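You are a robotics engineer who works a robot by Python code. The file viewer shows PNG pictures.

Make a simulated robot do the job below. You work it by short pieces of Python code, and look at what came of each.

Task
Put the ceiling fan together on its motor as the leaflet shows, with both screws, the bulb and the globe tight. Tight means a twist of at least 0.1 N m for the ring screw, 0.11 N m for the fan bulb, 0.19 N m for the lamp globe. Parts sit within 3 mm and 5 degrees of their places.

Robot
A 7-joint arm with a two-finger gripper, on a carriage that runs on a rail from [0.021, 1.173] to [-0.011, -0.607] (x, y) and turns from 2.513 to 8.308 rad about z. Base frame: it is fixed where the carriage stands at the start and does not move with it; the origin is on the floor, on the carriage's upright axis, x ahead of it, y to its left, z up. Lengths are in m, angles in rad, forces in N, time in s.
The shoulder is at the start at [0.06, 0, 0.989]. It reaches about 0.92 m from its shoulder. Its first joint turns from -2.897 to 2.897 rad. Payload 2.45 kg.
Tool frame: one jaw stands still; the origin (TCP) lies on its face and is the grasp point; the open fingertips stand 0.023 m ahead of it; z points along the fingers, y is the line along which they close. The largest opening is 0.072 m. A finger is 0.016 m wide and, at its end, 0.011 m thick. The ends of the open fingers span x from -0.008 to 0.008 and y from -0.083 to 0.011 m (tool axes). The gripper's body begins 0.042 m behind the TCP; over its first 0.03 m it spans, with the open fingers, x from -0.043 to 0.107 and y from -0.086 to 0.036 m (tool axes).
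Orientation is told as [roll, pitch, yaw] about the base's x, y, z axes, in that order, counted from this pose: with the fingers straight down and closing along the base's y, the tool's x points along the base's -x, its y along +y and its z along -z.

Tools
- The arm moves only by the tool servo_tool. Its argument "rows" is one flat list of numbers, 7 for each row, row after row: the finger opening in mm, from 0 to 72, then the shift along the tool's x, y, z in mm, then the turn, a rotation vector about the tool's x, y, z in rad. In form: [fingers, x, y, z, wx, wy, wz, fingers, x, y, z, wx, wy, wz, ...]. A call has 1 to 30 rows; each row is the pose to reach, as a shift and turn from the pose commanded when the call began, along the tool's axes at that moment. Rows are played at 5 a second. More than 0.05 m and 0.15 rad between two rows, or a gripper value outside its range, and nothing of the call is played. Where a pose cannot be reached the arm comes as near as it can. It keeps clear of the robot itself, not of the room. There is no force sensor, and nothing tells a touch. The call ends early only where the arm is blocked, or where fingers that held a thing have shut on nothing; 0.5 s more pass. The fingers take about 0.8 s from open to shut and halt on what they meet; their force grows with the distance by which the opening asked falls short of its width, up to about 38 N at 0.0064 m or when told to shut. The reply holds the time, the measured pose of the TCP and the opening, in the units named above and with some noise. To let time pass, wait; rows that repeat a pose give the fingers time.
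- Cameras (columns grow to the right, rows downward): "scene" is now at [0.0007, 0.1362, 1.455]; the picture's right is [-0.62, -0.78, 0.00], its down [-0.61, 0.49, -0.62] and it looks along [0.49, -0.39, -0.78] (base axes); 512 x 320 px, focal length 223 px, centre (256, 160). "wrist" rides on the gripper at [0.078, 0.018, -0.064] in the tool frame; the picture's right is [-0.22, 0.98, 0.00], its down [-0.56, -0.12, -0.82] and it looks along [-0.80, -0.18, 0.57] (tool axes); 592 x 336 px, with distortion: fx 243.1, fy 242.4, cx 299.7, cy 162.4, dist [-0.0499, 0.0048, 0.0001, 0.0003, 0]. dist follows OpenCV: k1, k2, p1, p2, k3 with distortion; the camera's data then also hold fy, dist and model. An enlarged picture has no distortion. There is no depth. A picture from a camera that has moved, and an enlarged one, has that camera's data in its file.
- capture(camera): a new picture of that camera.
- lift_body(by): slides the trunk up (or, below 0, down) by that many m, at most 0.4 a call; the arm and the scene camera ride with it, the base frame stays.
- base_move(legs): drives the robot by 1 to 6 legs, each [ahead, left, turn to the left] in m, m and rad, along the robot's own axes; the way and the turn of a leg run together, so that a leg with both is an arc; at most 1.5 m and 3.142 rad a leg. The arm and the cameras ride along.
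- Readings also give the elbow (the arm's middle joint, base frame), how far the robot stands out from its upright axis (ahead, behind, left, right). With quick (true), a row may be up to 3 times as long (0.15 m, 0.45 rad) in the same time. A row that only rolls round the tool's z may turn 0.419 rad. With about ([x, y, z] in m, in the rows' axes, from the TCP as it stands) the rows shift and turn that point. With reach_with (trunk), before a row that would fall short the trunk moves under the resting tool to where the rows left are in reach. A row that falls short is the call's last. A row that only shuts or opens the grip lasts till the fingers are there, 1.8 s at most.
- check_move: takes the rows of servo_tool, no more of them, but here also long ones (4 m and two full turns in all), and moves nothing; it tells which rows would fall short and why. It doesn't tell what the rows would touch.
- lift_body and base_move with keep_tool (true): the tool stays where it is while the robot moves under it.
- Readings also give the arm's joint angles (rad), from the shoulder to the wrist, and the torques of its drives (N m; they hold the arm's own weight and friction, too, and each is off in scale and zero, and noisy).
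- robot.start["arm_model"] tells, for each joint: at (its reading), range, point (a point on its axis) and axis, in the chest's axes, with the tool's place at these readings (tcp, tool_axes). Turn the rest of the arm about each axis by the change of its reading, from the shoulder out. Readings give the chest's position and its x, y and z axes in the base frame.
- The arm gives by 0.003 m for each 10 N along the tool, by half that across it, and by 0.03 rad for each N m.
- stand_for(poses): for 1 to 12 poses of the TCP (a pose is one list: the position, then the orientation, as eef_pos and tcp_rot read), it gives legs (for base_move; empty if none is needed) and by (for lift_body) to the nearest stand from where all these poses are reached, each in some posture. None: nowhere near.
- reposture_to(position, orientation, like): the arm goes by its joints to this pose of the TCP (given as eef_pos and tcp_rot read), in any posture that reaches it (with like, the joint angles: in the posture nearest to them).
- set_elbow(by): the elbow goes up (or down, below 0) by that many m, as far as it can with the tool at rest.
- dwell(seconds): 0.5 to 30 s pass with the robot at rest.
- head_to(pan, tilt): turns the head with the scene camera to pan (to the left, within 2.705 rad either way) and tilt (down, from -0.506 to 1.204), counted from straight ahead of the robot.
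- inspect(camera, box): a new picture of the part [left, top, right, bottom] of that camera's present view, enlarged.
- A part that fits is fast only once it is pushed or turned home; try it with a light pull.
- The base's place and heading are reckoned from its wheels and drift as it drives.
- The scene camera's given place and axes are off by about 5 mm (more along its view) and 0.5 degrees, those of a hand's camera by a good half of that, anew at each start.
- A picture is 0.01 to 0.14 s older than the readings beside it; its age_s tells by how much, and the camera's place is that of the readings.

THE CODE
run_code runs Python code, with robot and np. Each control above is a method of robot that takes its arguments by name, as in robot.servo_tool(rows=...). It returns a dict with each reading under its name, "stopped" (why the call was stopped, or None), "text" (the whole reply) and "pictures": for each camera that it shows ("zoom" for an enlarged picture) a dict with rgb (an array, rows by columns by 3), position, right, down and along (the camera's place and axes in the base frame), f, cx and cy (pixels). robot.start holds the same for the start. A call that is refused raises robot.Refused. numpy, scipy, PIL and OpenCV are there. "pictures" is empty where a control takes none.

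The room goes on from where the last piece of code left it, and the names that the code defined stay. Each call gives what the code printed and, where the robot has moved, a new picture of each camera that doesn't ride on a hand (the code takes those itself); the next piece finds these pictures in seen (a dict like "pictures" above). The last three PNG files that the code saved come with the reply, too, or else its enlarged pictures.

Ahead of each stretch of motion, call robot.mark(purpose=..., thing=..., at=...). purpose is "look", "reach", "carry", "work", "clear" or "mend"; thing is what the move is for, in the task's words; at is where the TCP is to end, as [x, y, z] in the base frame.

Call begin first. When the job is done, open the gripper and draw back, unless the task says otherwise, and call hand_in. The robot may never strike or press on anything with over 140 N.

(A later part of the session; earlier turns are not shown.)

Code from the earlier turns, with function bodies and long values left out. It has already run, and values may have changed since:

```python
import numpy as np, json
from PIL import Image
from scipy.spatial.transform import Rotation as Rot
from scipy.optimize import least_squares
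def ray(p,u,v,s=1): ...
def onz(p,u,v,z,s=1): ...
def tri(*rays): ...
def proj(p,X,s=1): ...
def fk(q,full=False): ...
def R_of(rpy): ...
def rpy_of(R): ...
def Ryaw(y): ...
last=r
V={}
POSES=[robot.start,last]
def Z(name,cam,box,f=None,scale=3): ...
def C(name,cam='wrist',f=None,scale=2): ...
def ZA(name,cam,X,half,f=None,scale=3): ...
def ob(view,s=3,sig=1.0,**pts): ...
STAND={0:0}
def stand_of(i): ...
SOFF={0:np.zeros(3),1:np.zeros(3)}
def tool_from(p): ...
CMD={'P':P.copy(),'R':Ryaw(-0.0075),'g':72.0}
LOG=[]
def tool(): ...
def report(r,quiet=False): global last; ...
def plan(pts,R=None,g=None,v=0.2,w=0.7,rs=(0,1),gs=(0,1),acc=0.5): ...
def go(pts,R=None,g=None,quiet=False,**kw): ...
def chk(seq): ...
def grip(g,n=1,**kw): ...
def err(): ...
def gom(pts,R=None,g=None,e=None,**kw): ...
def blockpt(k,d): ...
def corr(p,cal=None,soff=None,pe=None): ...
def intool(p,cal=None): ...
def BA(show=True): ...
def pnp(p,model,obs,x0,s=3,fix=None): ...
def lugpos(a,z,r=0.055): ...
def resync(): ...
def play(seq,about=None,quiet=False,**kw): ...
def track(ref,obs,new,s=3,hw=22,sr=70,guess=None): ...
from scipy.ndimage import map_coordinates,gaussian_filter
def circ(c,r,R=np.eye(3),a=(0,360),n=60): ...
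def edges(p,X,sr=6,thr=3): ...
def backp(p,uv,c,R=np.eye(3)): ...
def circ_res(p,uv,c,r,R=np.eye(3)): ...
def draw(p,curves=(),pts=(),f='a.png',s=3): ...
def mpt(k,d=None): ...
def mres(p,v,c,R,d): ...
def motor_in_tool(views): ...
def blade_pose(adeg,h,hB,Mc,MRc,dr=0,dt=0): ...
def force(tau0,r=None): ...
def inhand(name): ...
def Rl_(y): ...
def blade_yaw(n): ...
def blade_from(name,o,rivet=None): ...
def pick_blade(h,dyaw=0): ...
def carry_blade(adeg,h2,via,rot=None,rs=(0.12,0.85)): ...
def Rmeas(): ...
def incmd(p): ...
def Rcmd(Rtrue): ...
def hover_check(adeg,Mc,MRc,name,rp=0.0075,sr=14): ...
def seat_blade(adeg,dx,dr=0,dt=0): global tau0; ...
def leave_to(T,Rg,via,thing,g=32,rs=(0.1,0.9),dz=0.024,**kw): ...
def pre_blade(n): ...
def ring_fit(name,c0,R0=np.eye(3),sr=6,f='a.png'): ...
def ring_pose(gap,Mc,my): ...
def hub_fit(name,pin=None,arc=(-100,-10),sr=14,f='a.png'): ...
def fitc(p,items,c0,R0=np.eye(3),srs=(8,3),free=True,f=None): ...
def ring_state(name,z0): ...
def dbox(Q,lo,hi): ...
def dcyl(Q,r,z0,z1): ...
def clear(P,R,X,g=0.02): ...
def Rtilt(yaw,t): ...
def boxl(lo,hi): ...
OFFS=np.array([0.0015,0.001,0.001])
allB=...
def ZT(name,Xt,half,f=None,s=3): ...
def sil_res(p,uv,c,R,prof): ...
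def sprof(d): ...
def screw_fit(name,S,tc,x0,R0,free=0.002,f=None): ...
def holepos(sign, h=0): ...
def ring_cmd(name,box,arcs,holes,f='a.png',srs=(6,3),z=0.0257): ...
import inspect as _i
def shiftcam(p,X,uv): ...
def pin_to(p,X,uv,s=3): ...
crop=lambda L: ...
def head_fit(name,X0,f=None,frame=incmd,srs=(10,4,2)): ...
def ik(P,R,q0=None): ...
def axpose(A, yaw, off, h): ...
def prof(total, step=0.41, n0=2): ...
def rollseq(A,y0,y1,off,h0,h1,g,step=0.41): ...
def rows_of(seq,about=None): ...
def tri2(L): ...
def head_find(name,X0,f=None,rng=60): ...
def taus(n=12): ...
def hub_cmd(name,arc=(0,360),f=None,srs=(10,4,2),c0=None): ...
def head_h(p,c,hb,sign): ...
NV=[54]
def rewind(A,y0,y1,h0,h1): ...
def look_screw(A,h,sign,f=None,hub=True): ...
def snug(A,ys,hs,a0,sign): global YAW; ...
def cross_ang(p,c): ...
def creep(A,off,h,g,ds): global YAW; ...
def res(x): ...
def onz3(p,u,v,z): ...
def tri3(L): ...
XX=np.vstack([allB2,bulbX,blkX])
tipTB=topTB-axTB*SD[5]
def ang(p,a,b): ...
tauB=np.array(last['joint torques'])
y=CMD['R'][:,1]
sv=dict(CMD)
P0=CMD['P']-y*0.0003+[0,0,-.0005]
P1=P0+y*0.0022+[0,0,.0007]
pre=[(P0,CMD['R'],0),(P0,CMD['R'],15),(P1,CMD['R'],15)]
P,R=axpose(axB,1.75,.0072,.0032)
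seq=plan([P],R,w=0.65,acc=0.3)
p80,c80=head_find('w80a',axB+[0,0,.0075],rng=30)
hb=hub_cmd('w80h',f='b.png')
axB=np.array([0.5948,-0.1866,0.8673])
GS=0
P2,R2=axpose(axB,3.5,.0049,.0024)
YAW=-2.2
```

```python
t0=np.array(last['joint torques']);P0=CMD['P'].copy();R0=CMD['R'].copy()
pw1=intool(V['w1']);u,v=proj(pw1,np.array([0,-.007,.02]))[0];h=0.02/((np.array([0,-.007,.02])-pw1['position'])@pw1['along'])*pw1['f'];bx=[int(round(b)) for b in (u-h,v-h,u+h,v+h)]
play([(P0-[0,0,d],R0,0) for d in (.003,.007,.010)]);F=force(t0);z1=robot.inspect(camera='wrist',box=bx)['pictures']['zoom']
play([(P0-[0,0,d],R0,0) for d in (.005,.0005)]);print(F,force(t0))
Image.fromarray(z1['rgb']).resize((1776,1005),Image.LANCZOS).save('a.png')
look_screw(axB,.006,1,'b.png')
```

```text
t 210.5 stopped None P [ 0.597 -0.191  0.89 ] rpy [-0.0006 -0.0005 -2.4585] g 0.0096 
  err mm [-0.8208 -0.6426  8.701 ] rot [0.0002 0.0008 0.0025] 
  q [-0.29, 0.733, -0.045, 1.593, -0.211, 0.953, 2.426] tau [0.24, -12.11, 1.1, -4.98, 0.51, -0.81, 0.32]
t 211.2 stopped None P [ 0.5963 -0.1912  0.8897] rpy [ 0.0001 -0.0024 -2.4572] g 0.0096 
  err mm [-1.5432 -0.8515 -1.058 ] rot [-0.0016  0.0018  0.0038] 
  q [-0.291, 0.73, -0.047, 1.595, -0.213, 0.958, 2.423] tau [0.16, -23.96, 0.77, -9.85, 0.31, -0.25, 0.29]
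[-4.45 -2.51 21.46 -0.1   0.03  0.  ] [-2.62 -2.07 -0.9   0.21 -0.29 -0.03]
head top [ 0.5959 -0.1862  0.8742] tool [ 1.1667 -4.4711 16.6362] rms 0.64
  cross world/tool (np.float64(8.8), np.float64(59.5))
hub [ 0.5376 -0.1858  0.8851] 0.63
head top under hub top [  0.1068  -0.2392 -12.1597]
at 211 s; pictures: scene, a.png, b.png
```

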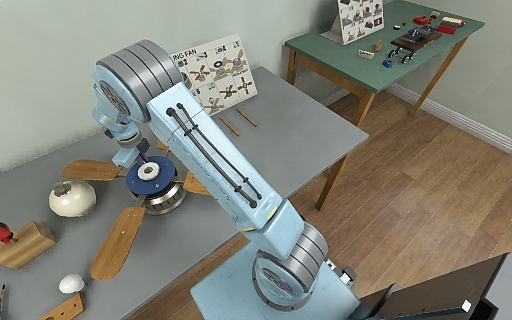

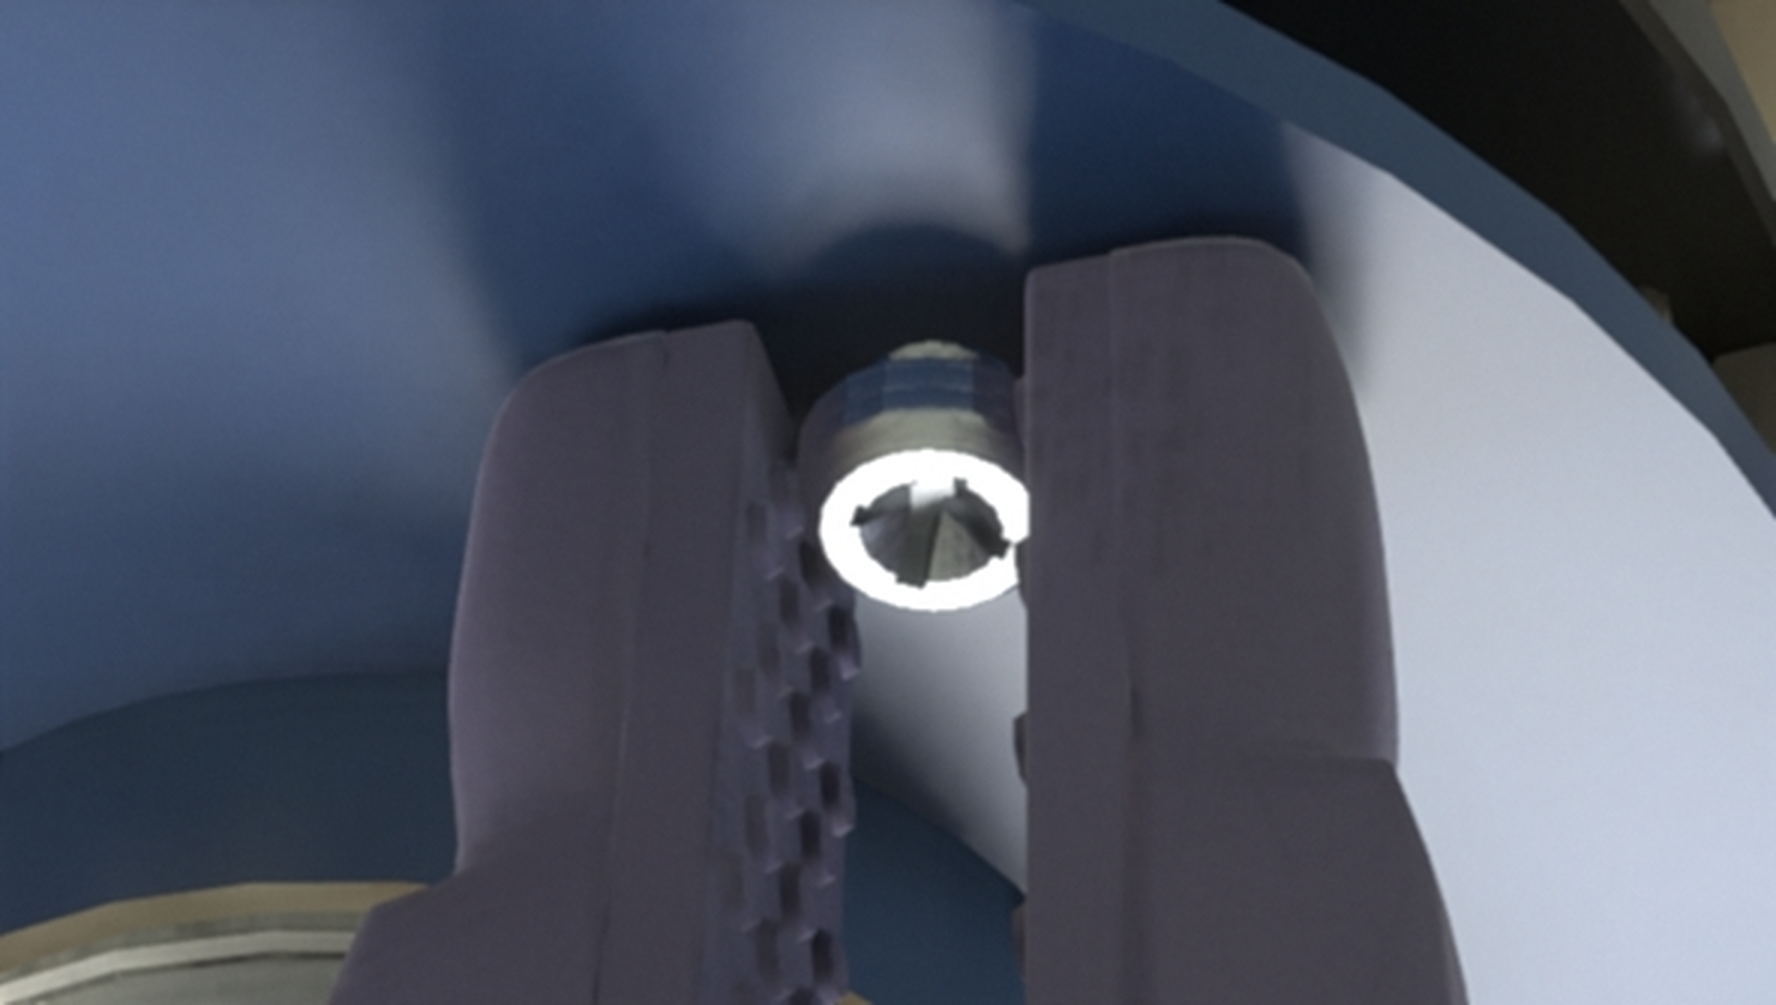

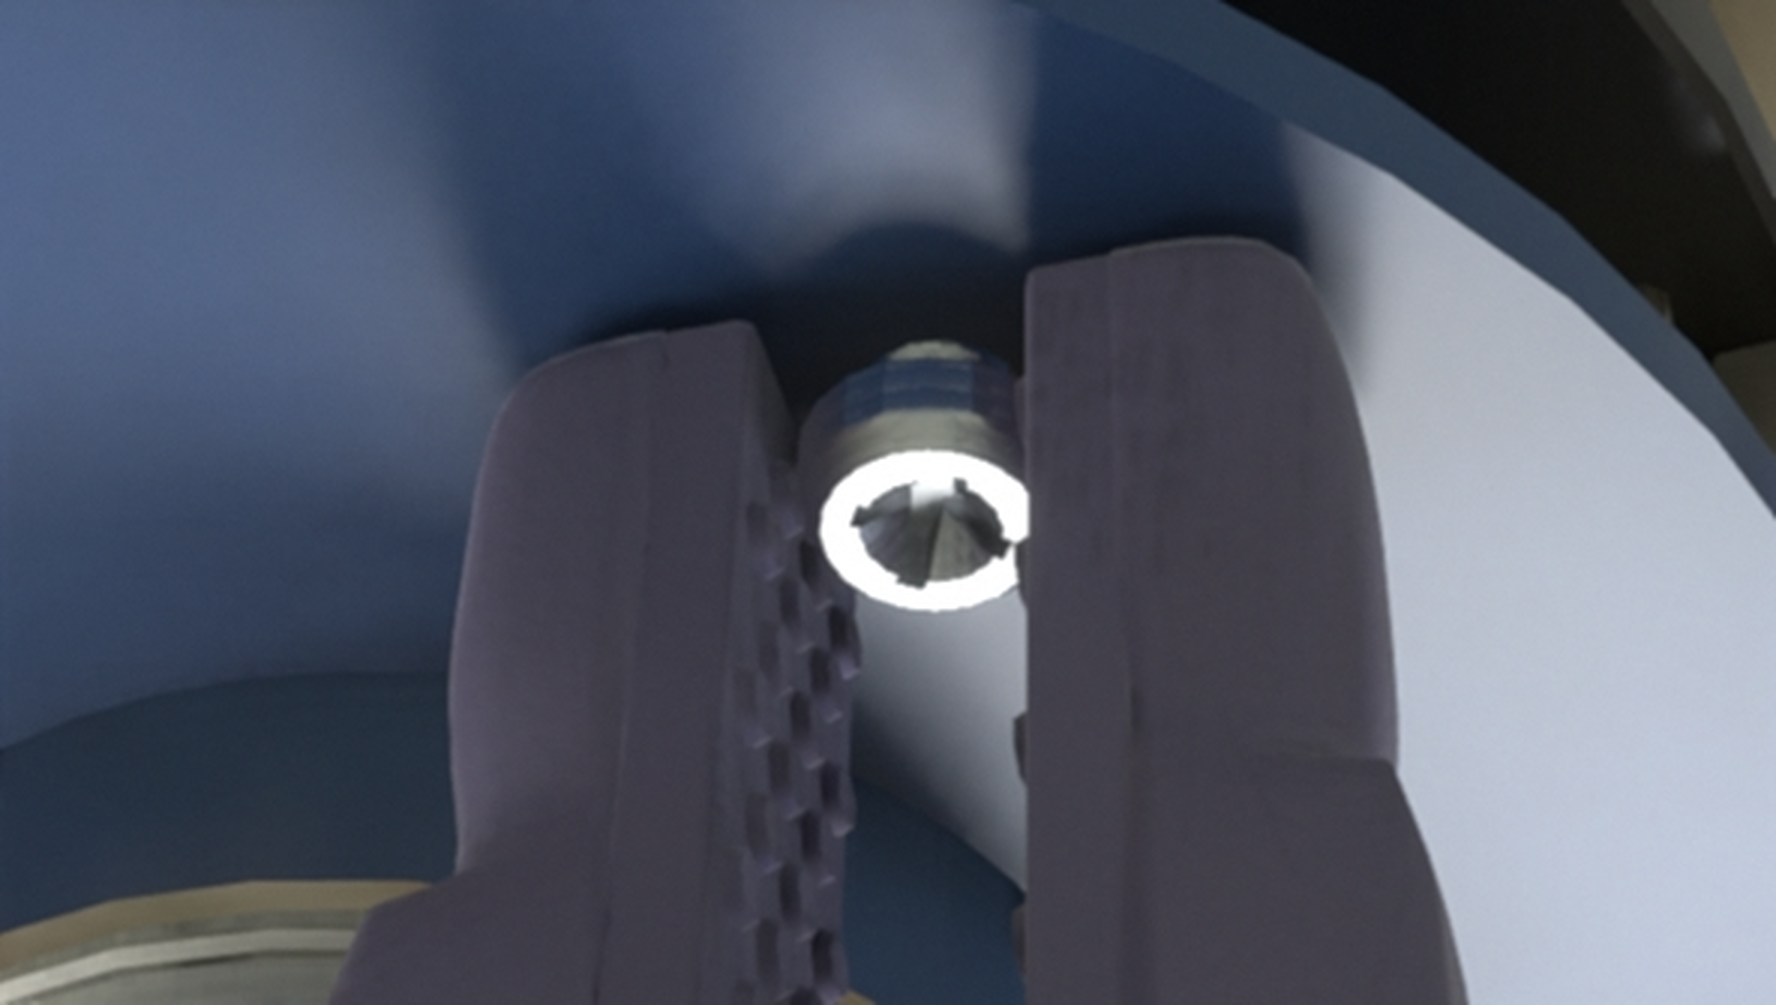

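```python
names=[k for k in V if k.endswith('a') and k[1:-1].isdigit()];print(NV,names[-6:])
a=V['w%da'%(NV[0]-2)]['rgb'];b=V['w%da'%(NV[0]-1)]['rgb'];m=z1['rgb']
def shift(a,b,box):
    x0,y0,x1,y1=[int(v/3) for v in box];A=a.astype(np.float32).mean(2);B=b.astype(np.float32).mean(2)
    yy,xx=np.mgrid[y0:y1,x0:x1];A=gaussian_filter(A,.8);B=gaussian_filter(B,.8)
    s=least_squares(lambda x:(map_coordinates(B,[yy+x[1],xx+x[0]],order=3)*x[2]+x[3]-A[y0:y1,x0:x1]).ravel(),[0.01,0.01,1,0],diff_step=1e-1,x_scale=[1,1,.1,10]);return s.x[:2]
for im in (m,b):
    print('head',shift(a,im,(810,440,1000,620)),'finger',shift(a,im,(1000,220,1420,420)),'ring',shift(a,im,(1400,0,1770,400)))
```

```text
[71] ['w78a', 'w79a', 'w80a', 'w68a', 'w69a', 'w70a']
head [-0.0776 -0.1215] finger [0.0228 0.0196] ring [0.5811 0.2192]
head [0.052  0.0112] finger [-0.0083 -0.0121] ring [0.7683 0.1917]
at 211 s; pictures: none, as the robot has not moved
```

```python
Xd=np.array([0.602,0.212,0.88]);L=[]
for k,v in V.items():
    try:
        p=corr(v);u=proj(p,Xd)[0];H,W=p['rgb'].shape[:2];d=(Xd-p['position'])@p['along']
        if d>0 and 0<u[0]<W and 0<u[1]<H: L.append((round(p['f']/d/1e3,2),k,np.round(p['position'],2),u.round()))
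    except Exception as e: pass
L.sort(key=lambda x:-x[0])
for l in L[:25]: print(l)
for f,l in zip('abc',L):
    im=Image.fromarray(V[l[1]]['rgb']);im.resize((im.width*3,im.height*3),Image.LANCZOS).save(f+'.png')
```

```text
(np.float64(1.41), 'zd', array([-0.  ,  0.14,  1.46]), array([222., 132.]))
(np.float64(1.27), 'w10c', array([ 0.49, -0.24,  0.99]), array([394., 193.]))
(np.float64(1.21), 'w25d', array([ 0.5 , -0.19,  0.96]), array([121., 193.]))
(np.float64(0.98), 'w11', array([ 0.53, -0.15,  0.95]), array([552., 240.]))
(np.float64(0.86), 'w25', array([ 0.5 , -0.19,  0.96]), array([ 57., 249.]))
(np.float64(0.8), 'w77b', array([ 0.58, -0.3 ,  0.92]), array([163., 313.]))
(np.float64(0.8), 'w78b', array([ 0.58, -0.3 ,  0.91]), array([163., 320.]))
(np.float64(0.72), 'w10', array([ 0.49, -0.24,  0.99]), array([522., 229.]))
(np.float64(0.64), 'zl', array([-0.  ,  0.14,  1.46]), array([148.,  91.]))
(np.float64(0.56), 'w46', array([ 0.39, -0.25,  0.93]), array([441., 179.]))
(np.float64(0.56), 'w48', array([ 0.39, -0.25,  0.93]), array([440., 179.]))
(np.float64(0.55), 'w44', array([ 0.39, -0.24,  0.94]), array([440., 173.]))
(np.float64(0.55), 'w44c', array([ 0.39, -0.24,  0.94]), array([440., 173.]))
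(np.float64(0.52), 'w41', array([ 0.18, -0.07,  0.82]), array([355., 245.]))
(np.float64(0.48), 'w77', array([ 0.58, -0.3 ,  0.92]), array([320., 155.]))
at 211 s; pictures: a.png, b.png, c.png
```

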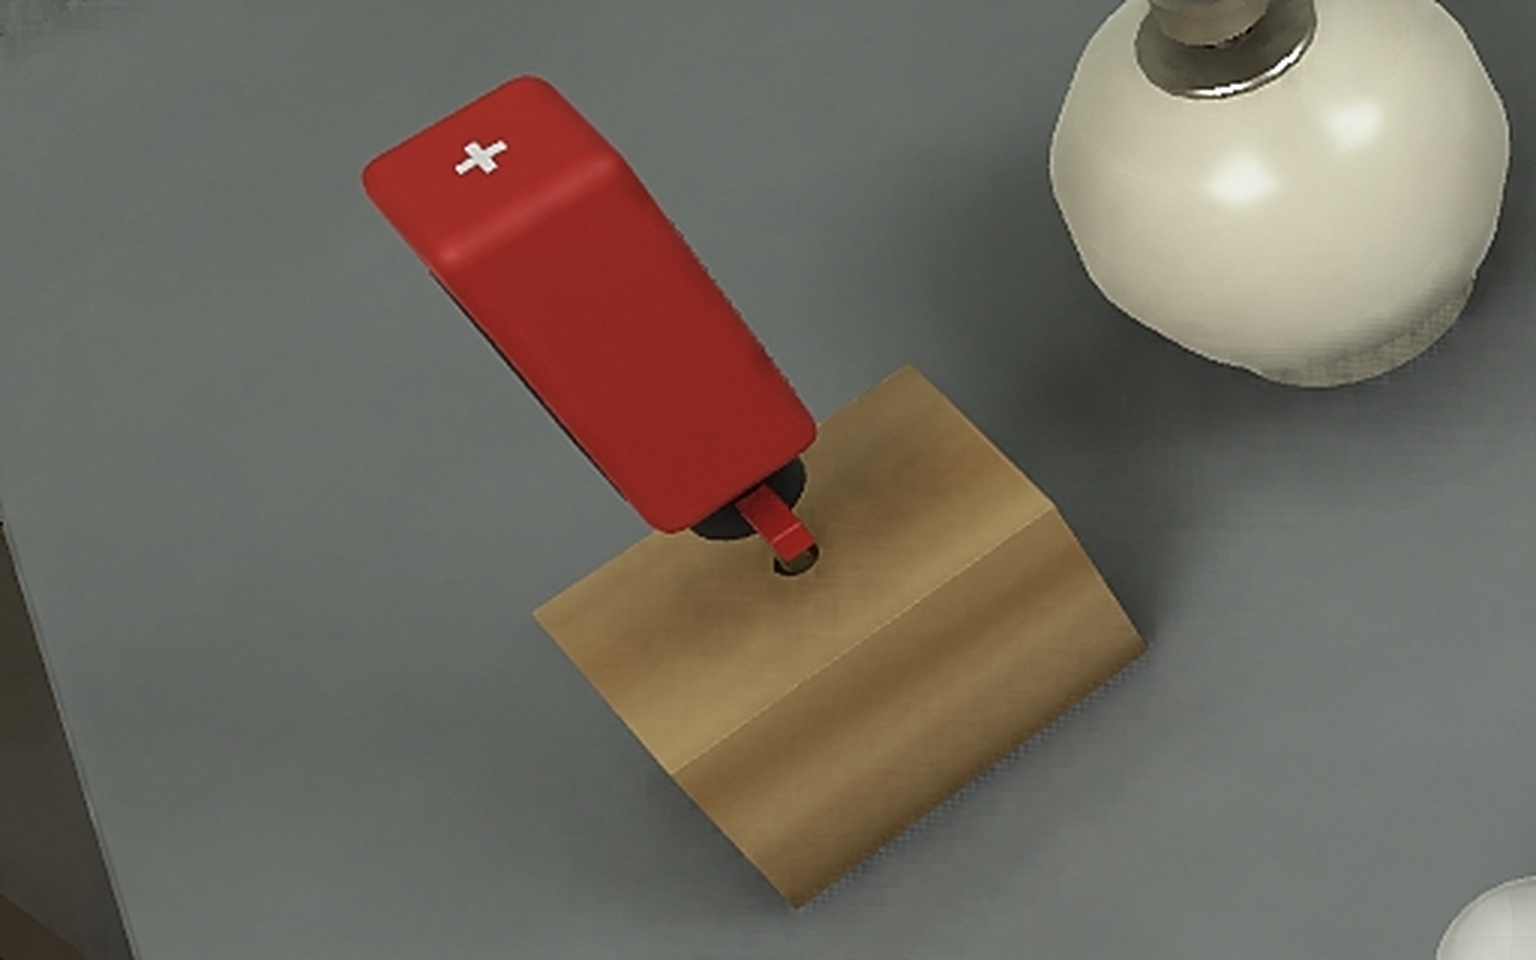

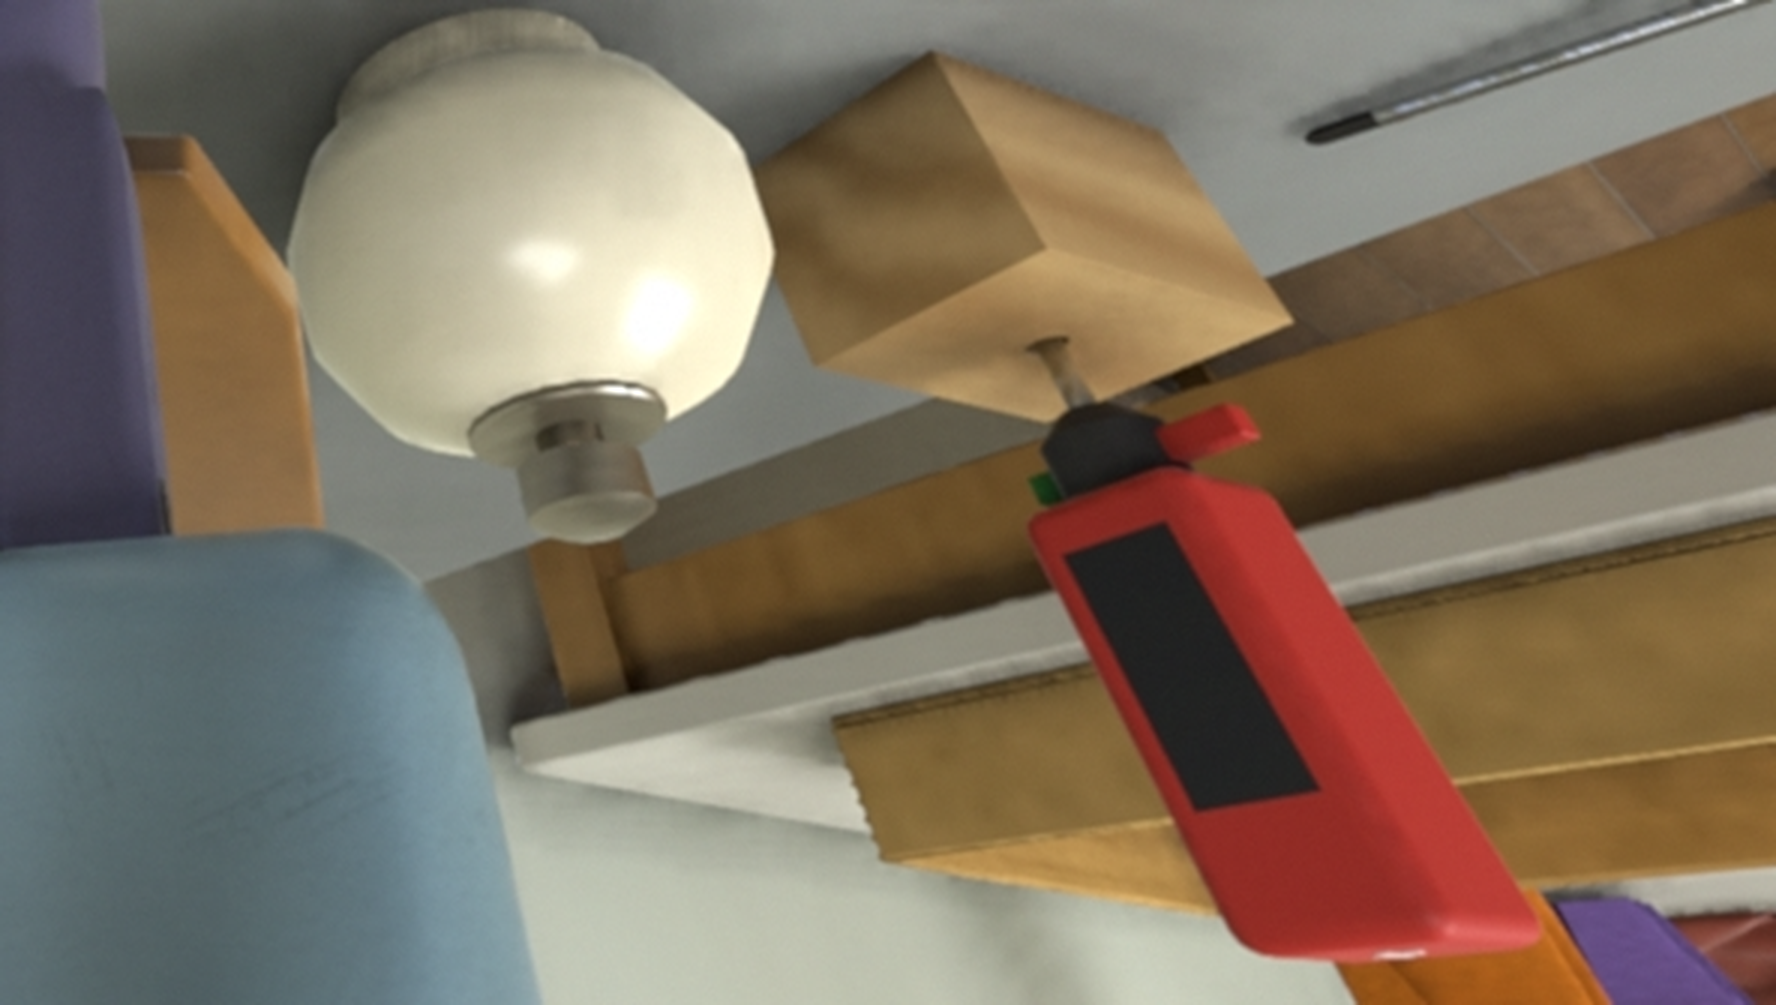

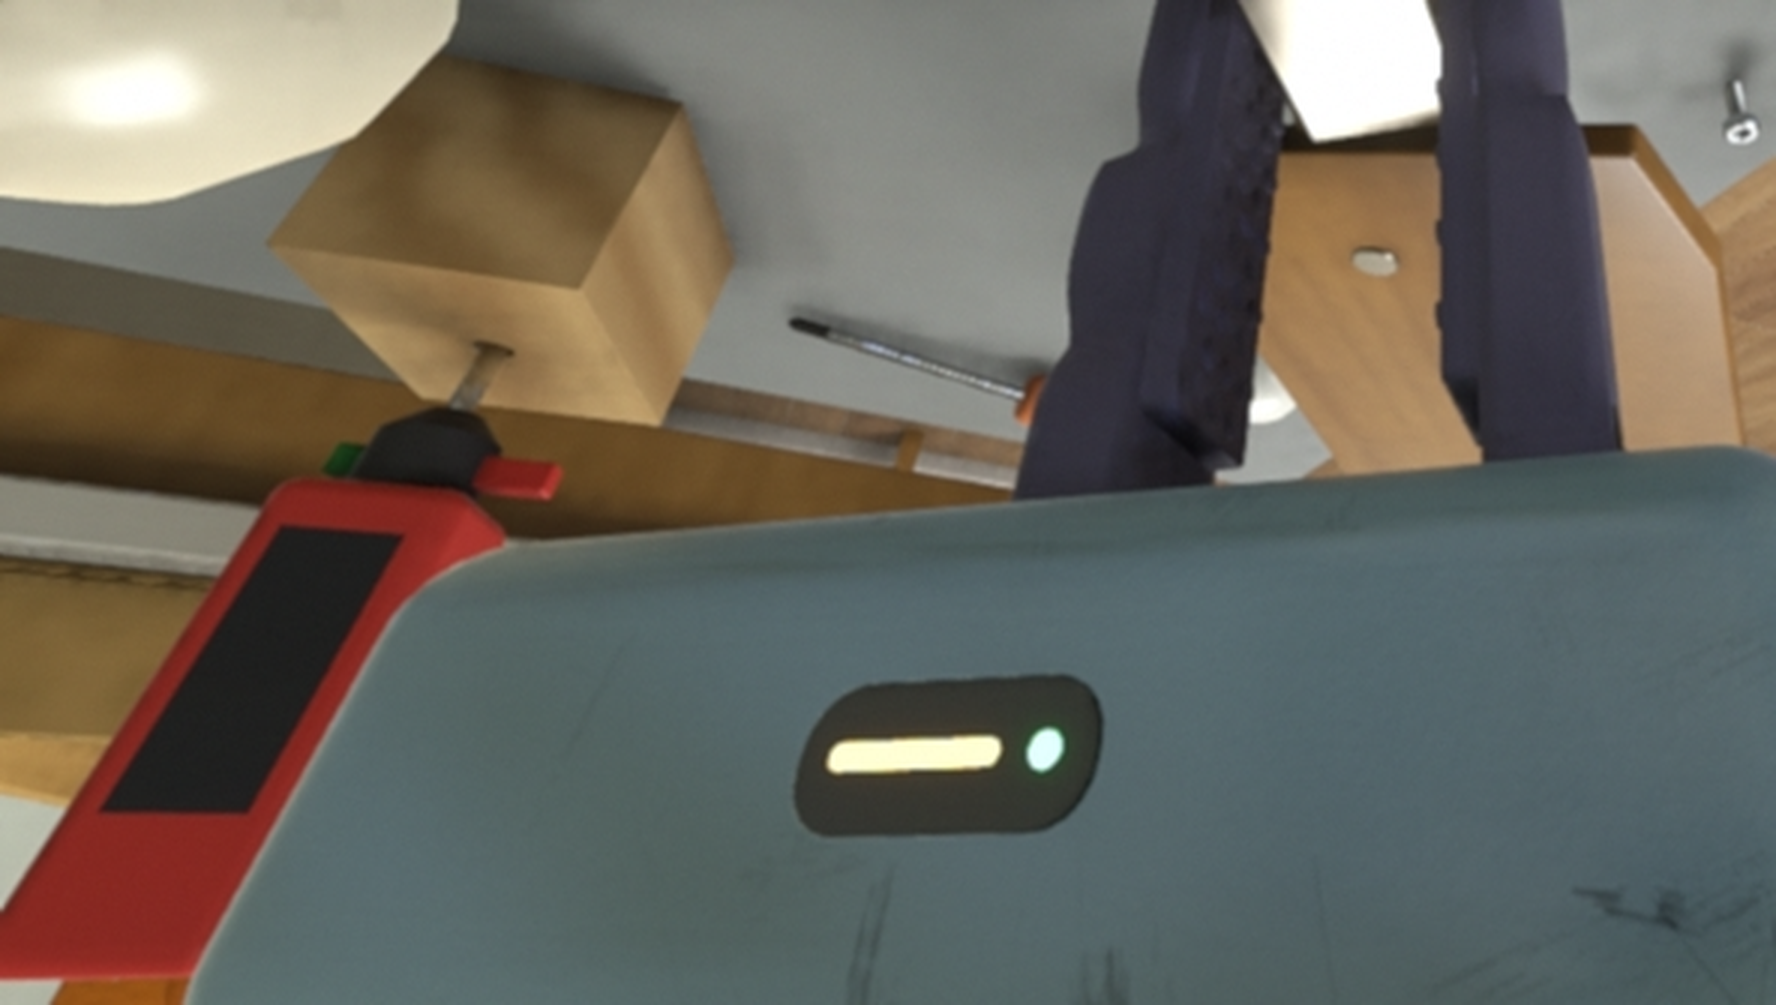

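```python
pz,pa,pb_=corr(V['zd']),corr(V['w10c']),corr(V['w25d'])
def tri3e(L):
    X=tri3(L);return X,np.round([np.linalg.norm(proj(p,X,3)[0]-[u,v]) for p,u,v in L],1)
top=tri3e([(pz,481,157),(pa,1400,955)]);print('top',top)
print('hole',tri3e([(pz,796,557),(pa,1049,345),(pb_,493,349)]))
print('bar',tri3e([(pz,797,545),(pa,1245,422),(pb_,551,481)]))
for a,b in zip([(1064,554),(1167,522),(1321,790),(1197,812)],[(280,527),(404,534),(249,812),(99,810)]): print('pad',tri3e([(pa,*a),(pb_,*b)]))
K=[tri3e([(pz,*z),(pa,*a),(pb_,*b)]) for z,a,b in [((1055,502),(1045,249),(582,288)),((909,364),(813,364),(268,243)),((672,775),(1294,322),(661,425))]];print(K)
print(np.degrees(np.arctan2(*(K[1][0]-K[0][0])[[1,0]])),np.degrees(np.arctan2(*(K[2][0]-K[0][0])[[1,0]])))
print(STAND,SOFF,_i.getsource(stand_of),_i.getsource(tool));print(last['text'])
```

```text
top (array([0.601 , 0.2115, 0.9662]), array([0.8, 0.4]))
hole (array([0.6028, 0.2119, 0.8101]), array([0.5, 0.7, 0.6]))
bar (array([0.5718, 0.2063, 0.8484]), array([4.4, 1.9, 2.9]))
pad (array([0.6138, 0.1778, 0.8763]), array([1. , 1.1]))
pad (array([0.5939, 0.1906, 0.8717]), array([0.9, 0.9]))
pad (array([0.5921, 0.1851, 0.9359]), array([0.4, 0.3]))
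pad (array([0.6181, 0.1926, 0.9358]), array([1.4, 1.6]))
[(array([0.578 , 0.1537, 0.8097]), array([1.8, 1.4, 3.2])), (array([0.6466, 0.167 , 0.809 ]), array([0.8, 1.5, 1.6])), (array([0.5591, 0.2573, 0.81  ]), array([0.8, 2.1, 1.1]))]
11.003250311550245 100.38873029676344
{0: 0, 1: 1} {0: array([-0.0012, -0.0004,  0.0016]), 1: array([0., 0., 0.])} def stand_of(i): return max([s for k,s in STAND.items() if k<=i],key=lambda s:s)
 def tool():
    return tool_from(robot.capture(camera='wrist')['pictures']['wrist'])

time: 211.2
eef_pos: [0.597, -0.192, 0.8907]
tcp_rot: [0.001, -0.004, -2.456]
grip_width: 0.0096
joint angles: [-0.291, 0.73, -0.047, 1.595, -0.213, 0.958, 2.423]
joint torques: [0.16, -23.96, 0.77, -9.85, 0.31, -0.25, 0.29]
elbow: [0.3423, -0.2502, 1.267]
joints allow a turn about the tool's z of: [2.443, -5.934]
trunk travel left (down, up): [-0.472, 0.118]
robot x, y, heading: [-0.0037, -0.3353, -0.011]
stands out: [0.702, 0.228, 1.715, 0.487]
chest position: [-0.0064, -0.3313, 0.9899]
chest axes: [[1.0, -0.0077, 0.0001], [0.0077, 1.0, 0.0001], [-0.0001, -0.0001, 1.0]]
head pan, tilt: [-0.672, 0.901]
at 211 s; pictures: none, as the robot has not moved
```

```python
DT=np.array([0.601,0.2115,0.9662]);DY=np.radians(10.5);TD=np.radians(10)
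RDv=Rtilt(DY,TD);Phov=DT+OFFS-RDv@np.array([0,-.034,.060])
robot.mark(purpose='reach',thing='screwdriver',at=[float(x) for x in DT+[0,.024,-.03]])
sv=dict(CMD);P1,R1=axpose(axB,YAW,.0072,.002)
pre=[(CMD['P'],CMD['R'],15),(P1,R1,15)]
CMD.update(P=P1,R=R1,g=15)
seq=plan([P1+[0.002,0,.07],Phov-[.005,.28,0]],RDv,68,v=0.2,w=0.72,rs=(0.12,1),gs=(0.3,1));CMD.update(sv)
print([round(1e3*clear(P-OFFS,R,XX,g/1e3)) for P,R,g in seq]);chk(pre+seq)
play(pre+seq)
r0=last
r=robot.base_move(legs=[[0.002,0.28,0]]);print(r['text'])
```

```text
[4, 6, 12, 20, 27, 33, 39, 45, 51, 56, 61, 66, 71, 76, 81, 86, 91, 97, 105, 113, 119, 121]
24 every row is in reach
t 216.7 stopped None P [ 0.5804 -0.037   1.0245] rpy [ 0.0016 -0.173   0.1853] g 0.068 
  err mm [-0.6896 -0.995  -1.7755] rot [0.0013 0.0018 0.0023] 
  q [-0.22, 0.656, 0.536, 1.384, -0.794, 1.236, 0.302] tau [1.37, -22.33, 3.39, -9.43, -0.09, -0.26, 0.3]
time: 218.9
eef_pos: [0.5865, 0.2422, 1.0268]
tcp_rot: [-0.001, -0.174, 0.184]
grip_width: 0.068
joint angles: [-0.218, 0.656, 0.536, 1.384, -0.794, 1.236, 0.302]
joint torques: [1.5, -22.04, 3.3, -9.43, -0.14, -0.19, 0.3]
elbow: [0.3224, 0.0257, 1.2899]
trunk travel left (down, up): [-0.472, 0.118]
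robot x, y, heading: [-0.0052, -0.0544, -0.005]
stands out: [0.621, 0.228, 1.437, 0.766]
chest position: [-0.0012, -0.0523, 0.9893]
chest axes: [[1.0, -0.0077, -0.0001], [0.0077, 1.0, 0.0], [0.0001, 0.0, 1.0]]
head pan, tilt: [-0.672, 0.901]
at 219 s; pictures: scene
```

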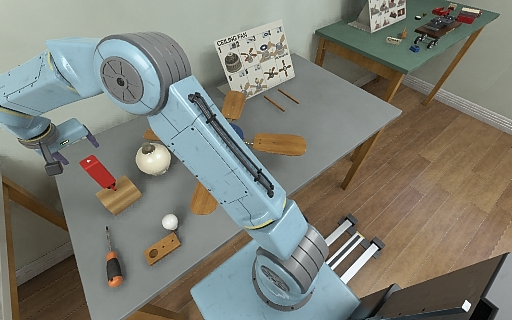

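```python
ch0=np.mean([l[0]['chest position'] for l in LOG[-15:]],0);print(ch0,np.std([l[0]['chest position'] for l in LOG[-15:]],0))
CMD['P']=CMD['P']+np.array([r['chest position'][0]-ch0[0],r['chest position'][1]-ch0[1],0])
report(r);STAND[len(POSES)-1]=2;SOFF[2]=np.zeros(3)
C('w90','wrist','a.png');ZA('s90','scene',np.array([0.6,0.212,0.92]),0.13,'b.png')
```

```text
[-0.0063 -0.3314  0.9882] [0.0003 0.0002 0.001 ]
t 218.9 stopped None P [0.5872 0.2422 1.0249] rpy [ 0.0009 -0.1733  0.1837] g 0.068 
  err mm [ 1.0074 -0.9124 -1.3403] rot [0.0006 0.0014 0.0006] 
  q [-0.218, 0.656, 0.536, 1.384, -0.794, 1.236, 0.302] tau [1.5, -22.04, 3.3, -9.43, -0.14, -0.19, 0.3]
at 219 s; pictures: a.png, b.png
```

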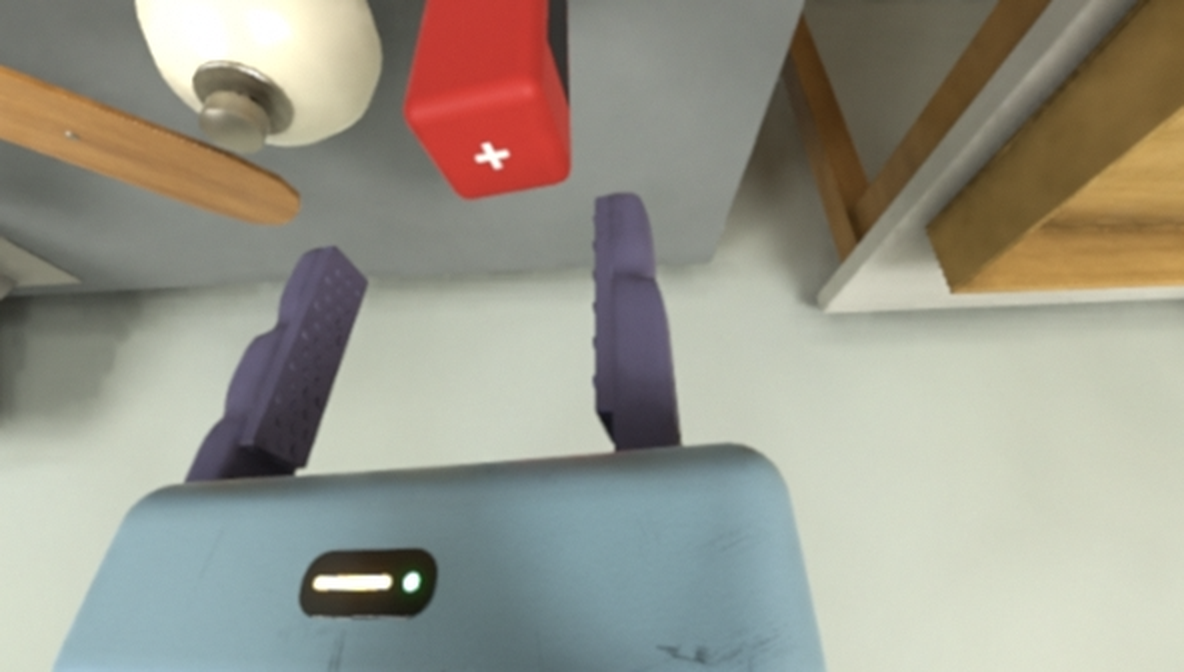

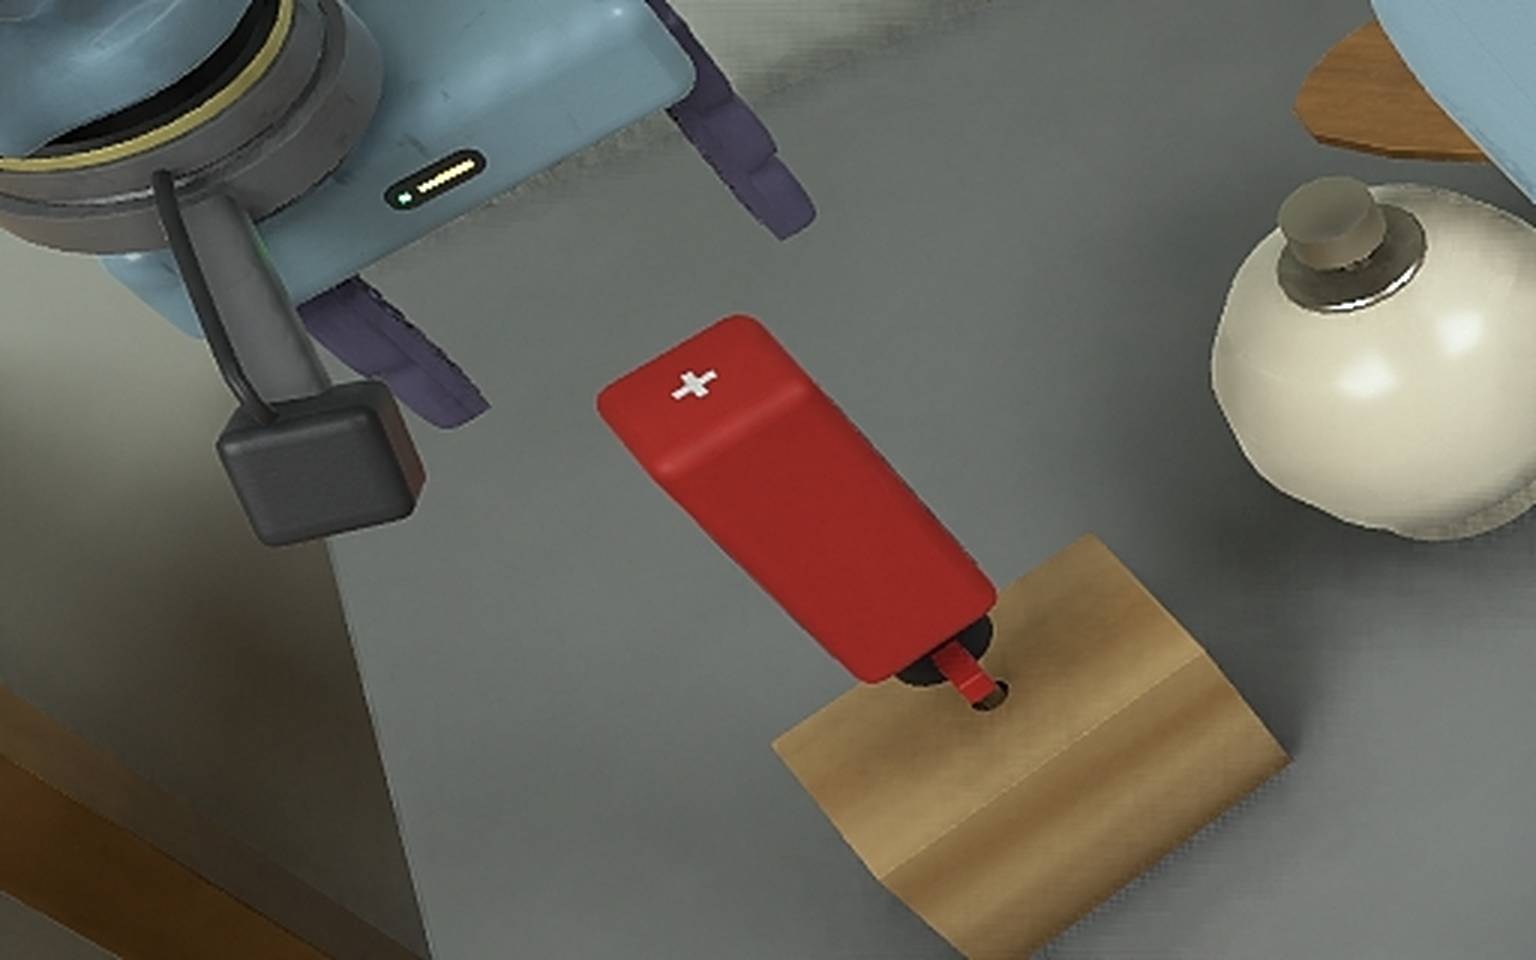

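```python
KP=np.array([k[0] for k in K]+[[0.6028,0.2119,0.8101],DT]);KU=np.array([(1204,653),(1092,533),(879,877),(990,695),(694,385)])
def res(x):
    SOFF[2]=np.array([x[0],x[1],0]);return (proj(corr(V['s90']),KP,3)-KU).ravel()
s=least_squares(res,[0,0],x_scale=1e-3);print(s.x,res(s.x).round(1))
Z('w90a','wrist',(170,0,330,105),'a.png');Z('w90g','wrist',(50,0,210,90),'b.png')
```

```text
[-0.0003  0.0006] [ 1.4 -4.3 -2.2 -0.4 -0.1  2.9 -0.3  0.8  0.9  0.4]
at 219 s; pictures: a.png, b.png
```

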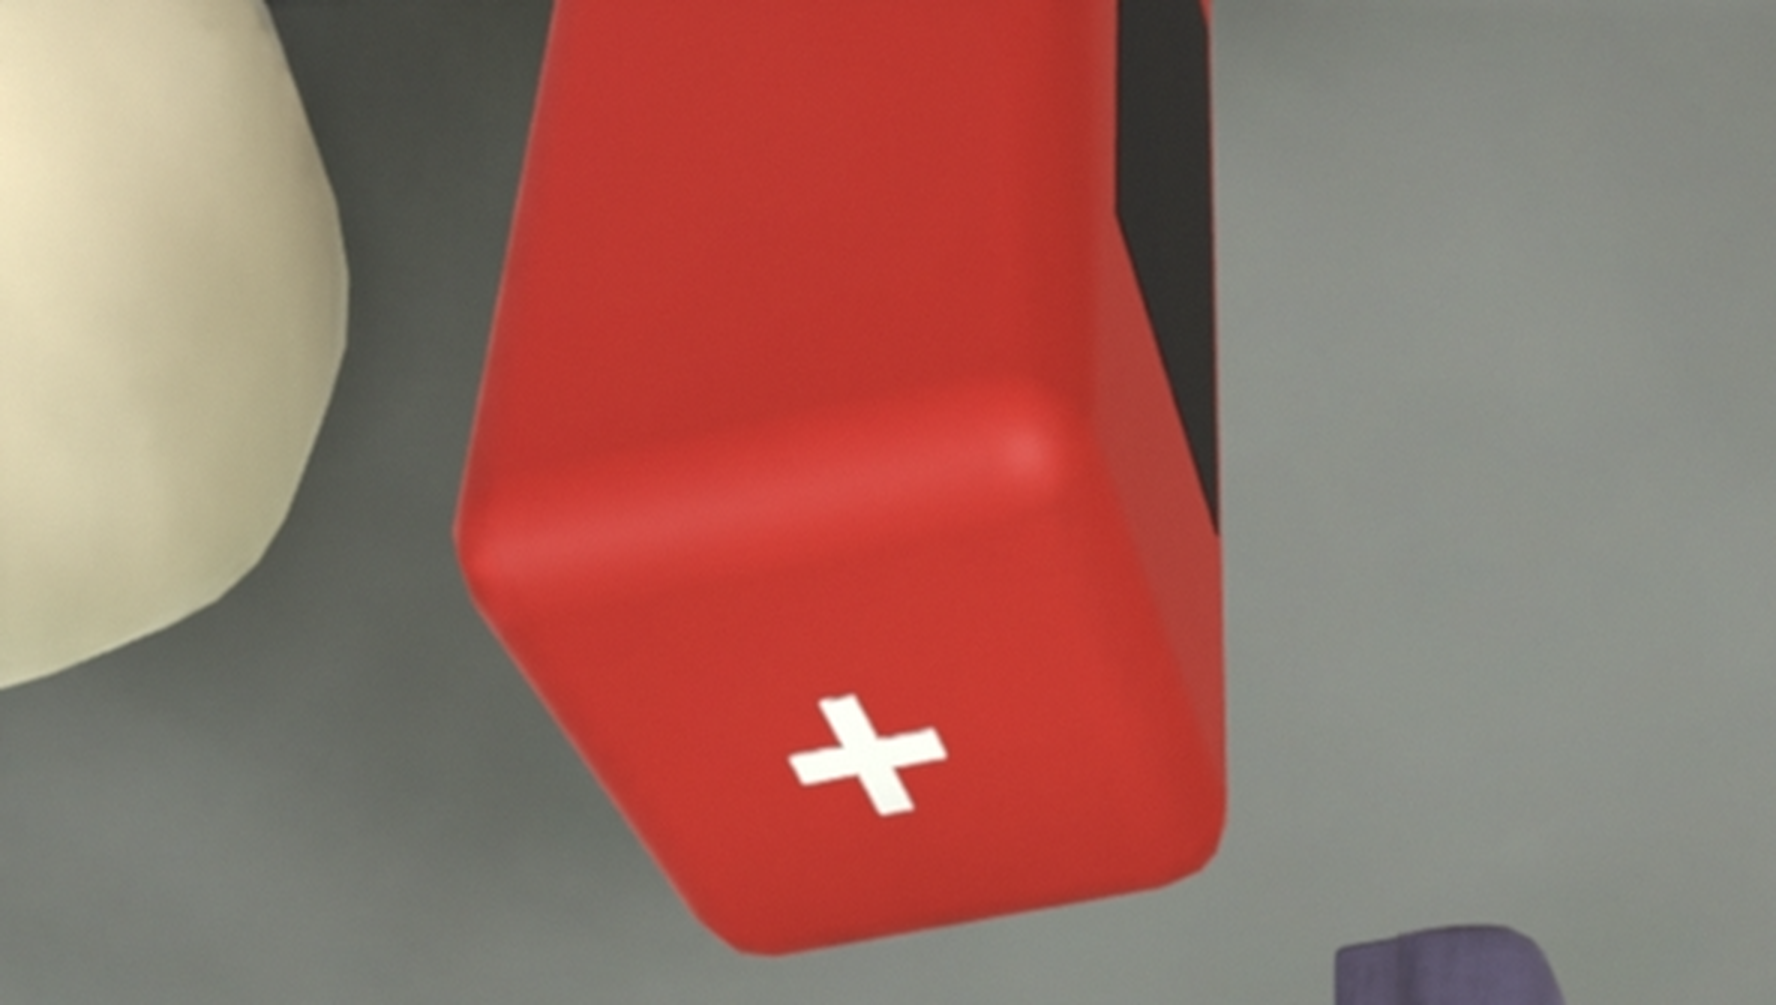

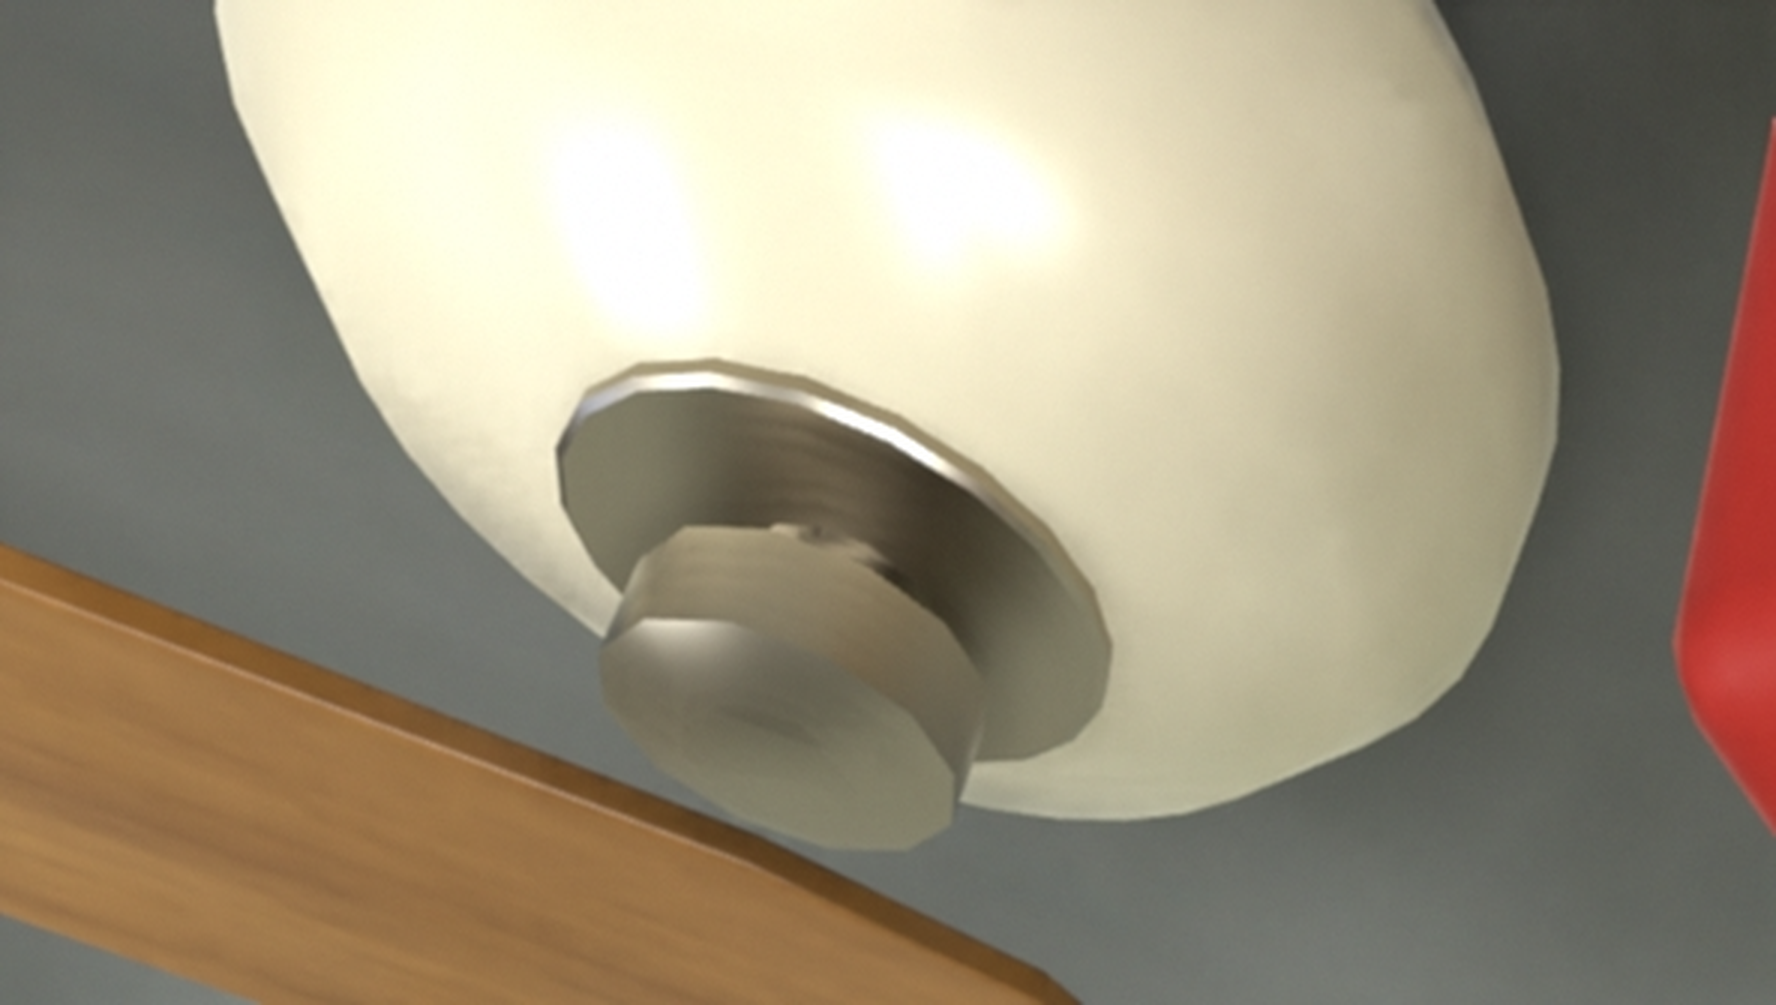

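```python
def rbox_res(p,uv,c,R,hw,r):   # c: centre of the top face
    out=[]
    for u,v in uv:
        o,d=ray(p,u,v,3);o=R.T@(o-c)+[0,0,hw[2]];d=R.T@d;t=-o@d+np.linspace(-.1,.1,801)
        q=np.abs(o+t[:,None]*d)-(np.array(hw)-r)
        out.append((np.linalg.norm(np.maximum(q,0),axis=1)+np.minimum(q.max(1),0)).min()-r)
    return np.array(out)
pw=corr(V['w90a']);ps=corr(V['s90'])
obs=[(pw,[(552,5),(505,260),(455,525),(475,598),(590,765),(700,922),(760,956),(960,922),(1160,887),(1216,852),(1226,790),(1218,400),(1211,50)],1.5e-4),
(ps,[(610,385),(725,319),(765,328),(880,455),(993,590),(985,615),(890,677),(850,673),(730,547),(660,472),(603,415)],4e-4),
(pa,[(1030,535),(1130,735),(1228,930),(1290,958),(1500,949),(1530,905),(1400,700),(1280,505),(1060,505),(1150,470)],4e-4),
(pb_,[(268,497),(140,695),(10,895),(300,480),(440,488),(100,979)],4e-4)]
def res(x):
    R=Rot.from_rotvec([x[3],x[4],0]).as_matrix()@Rot.from_euler('z',x[5]).as_matrix()
    return np.concatenate([rbox_res(p,uv,x[:3],R,x[6:9],x[9])/s for p,uv,s in obs]+[(proj(pw,x[:3],3)[0]-[868,756])/3,(proj(ps,x[:3],3)[0]-[694,385])/2])
s=least_squares(res,[*DT,0,0,DY,.021,.021,.052,.005],x_scale=1e-3,loss='soft_l1');print(s.x,s.fun.round(1));DX=s.x.copy()
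draw(corr(V['w90']),[allB[i:i+1] for i in range(0,1920,8)],[],'a.png',2)
```

```text
[0.6029 0.2126 0.966  0.0023 0.0043 0.1869 0.0207 0.0205 0.0541 0.0055] [-0.4 -0.6 -0.4 -2.   0.3  2.1  0.3 -0.3  0.4  0.8  0.1  0.2  0.3 -2.7 -2.7  3.2  3.4  0.9  0.9 -0.3 -0.9 -4.  -6.1 -2.9 -0.3 -0.8 -1.4 -1.1 -1.7
  2.5  1.3  1.6 -0.4  1.4  2.   0.5 -0.5 -2.1 -0.   1.2 -0.4 -1.1 -2.6 -0.7]
Traceback (most recent call last):
  File "code129", line 17, in <module>
    draw(corr(V['w90']),[allB[i:i+1] for i in range(0,1920,8)],[],'a.png',2)
    ~~~~^^^^^^^^^^^^^^^^^^^^^^^^^^^^^^^^^^^^^^^^^^^^^^^^^^^^^^^^^^^^^^^^^^^^
  File "code34", line 25, in draw
    if len(uv)==1: cv2.drawMarker(im,tuple(int(round(x)) for x in uv[0]),(0,255,0),cv2.MARKER_CROSS,14,1)
                   ~~~~~~~~~~~~~~^^^^^^^^^^^^^^^^^^^^^^^^^^^^^^^^^^^^^^^^^^^^^^^^^^^^^^^^^^^^^^^^^^^^^^^^
cv2.error: OpenCV(4.12.0) :-1: error: (-5:Bad argument) in function 'drawMarker'
> Overload resolution failed:
>  - Can't parse 'position'. Sequence item with index 0 has a wrong type
>  - Can't parse 'position'. Sequence item with index 0 has a wrong type
at 219 s; pictures: none, as the robot has not moved
```

```python
Bq=allB[(allB[:,0]>0.6)&(allB[:,1]>-0.13)];print(Bq[:,2].min(),Bq[:,2].max())
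draw(corr(V['w90']),[Bq[i:i+1] for i in range(0,len(Bq),6)],[],'a.png',2)
```

```text
0.8395361408832145 0.8613244202374586
at 219 s; pictures: a.png
```

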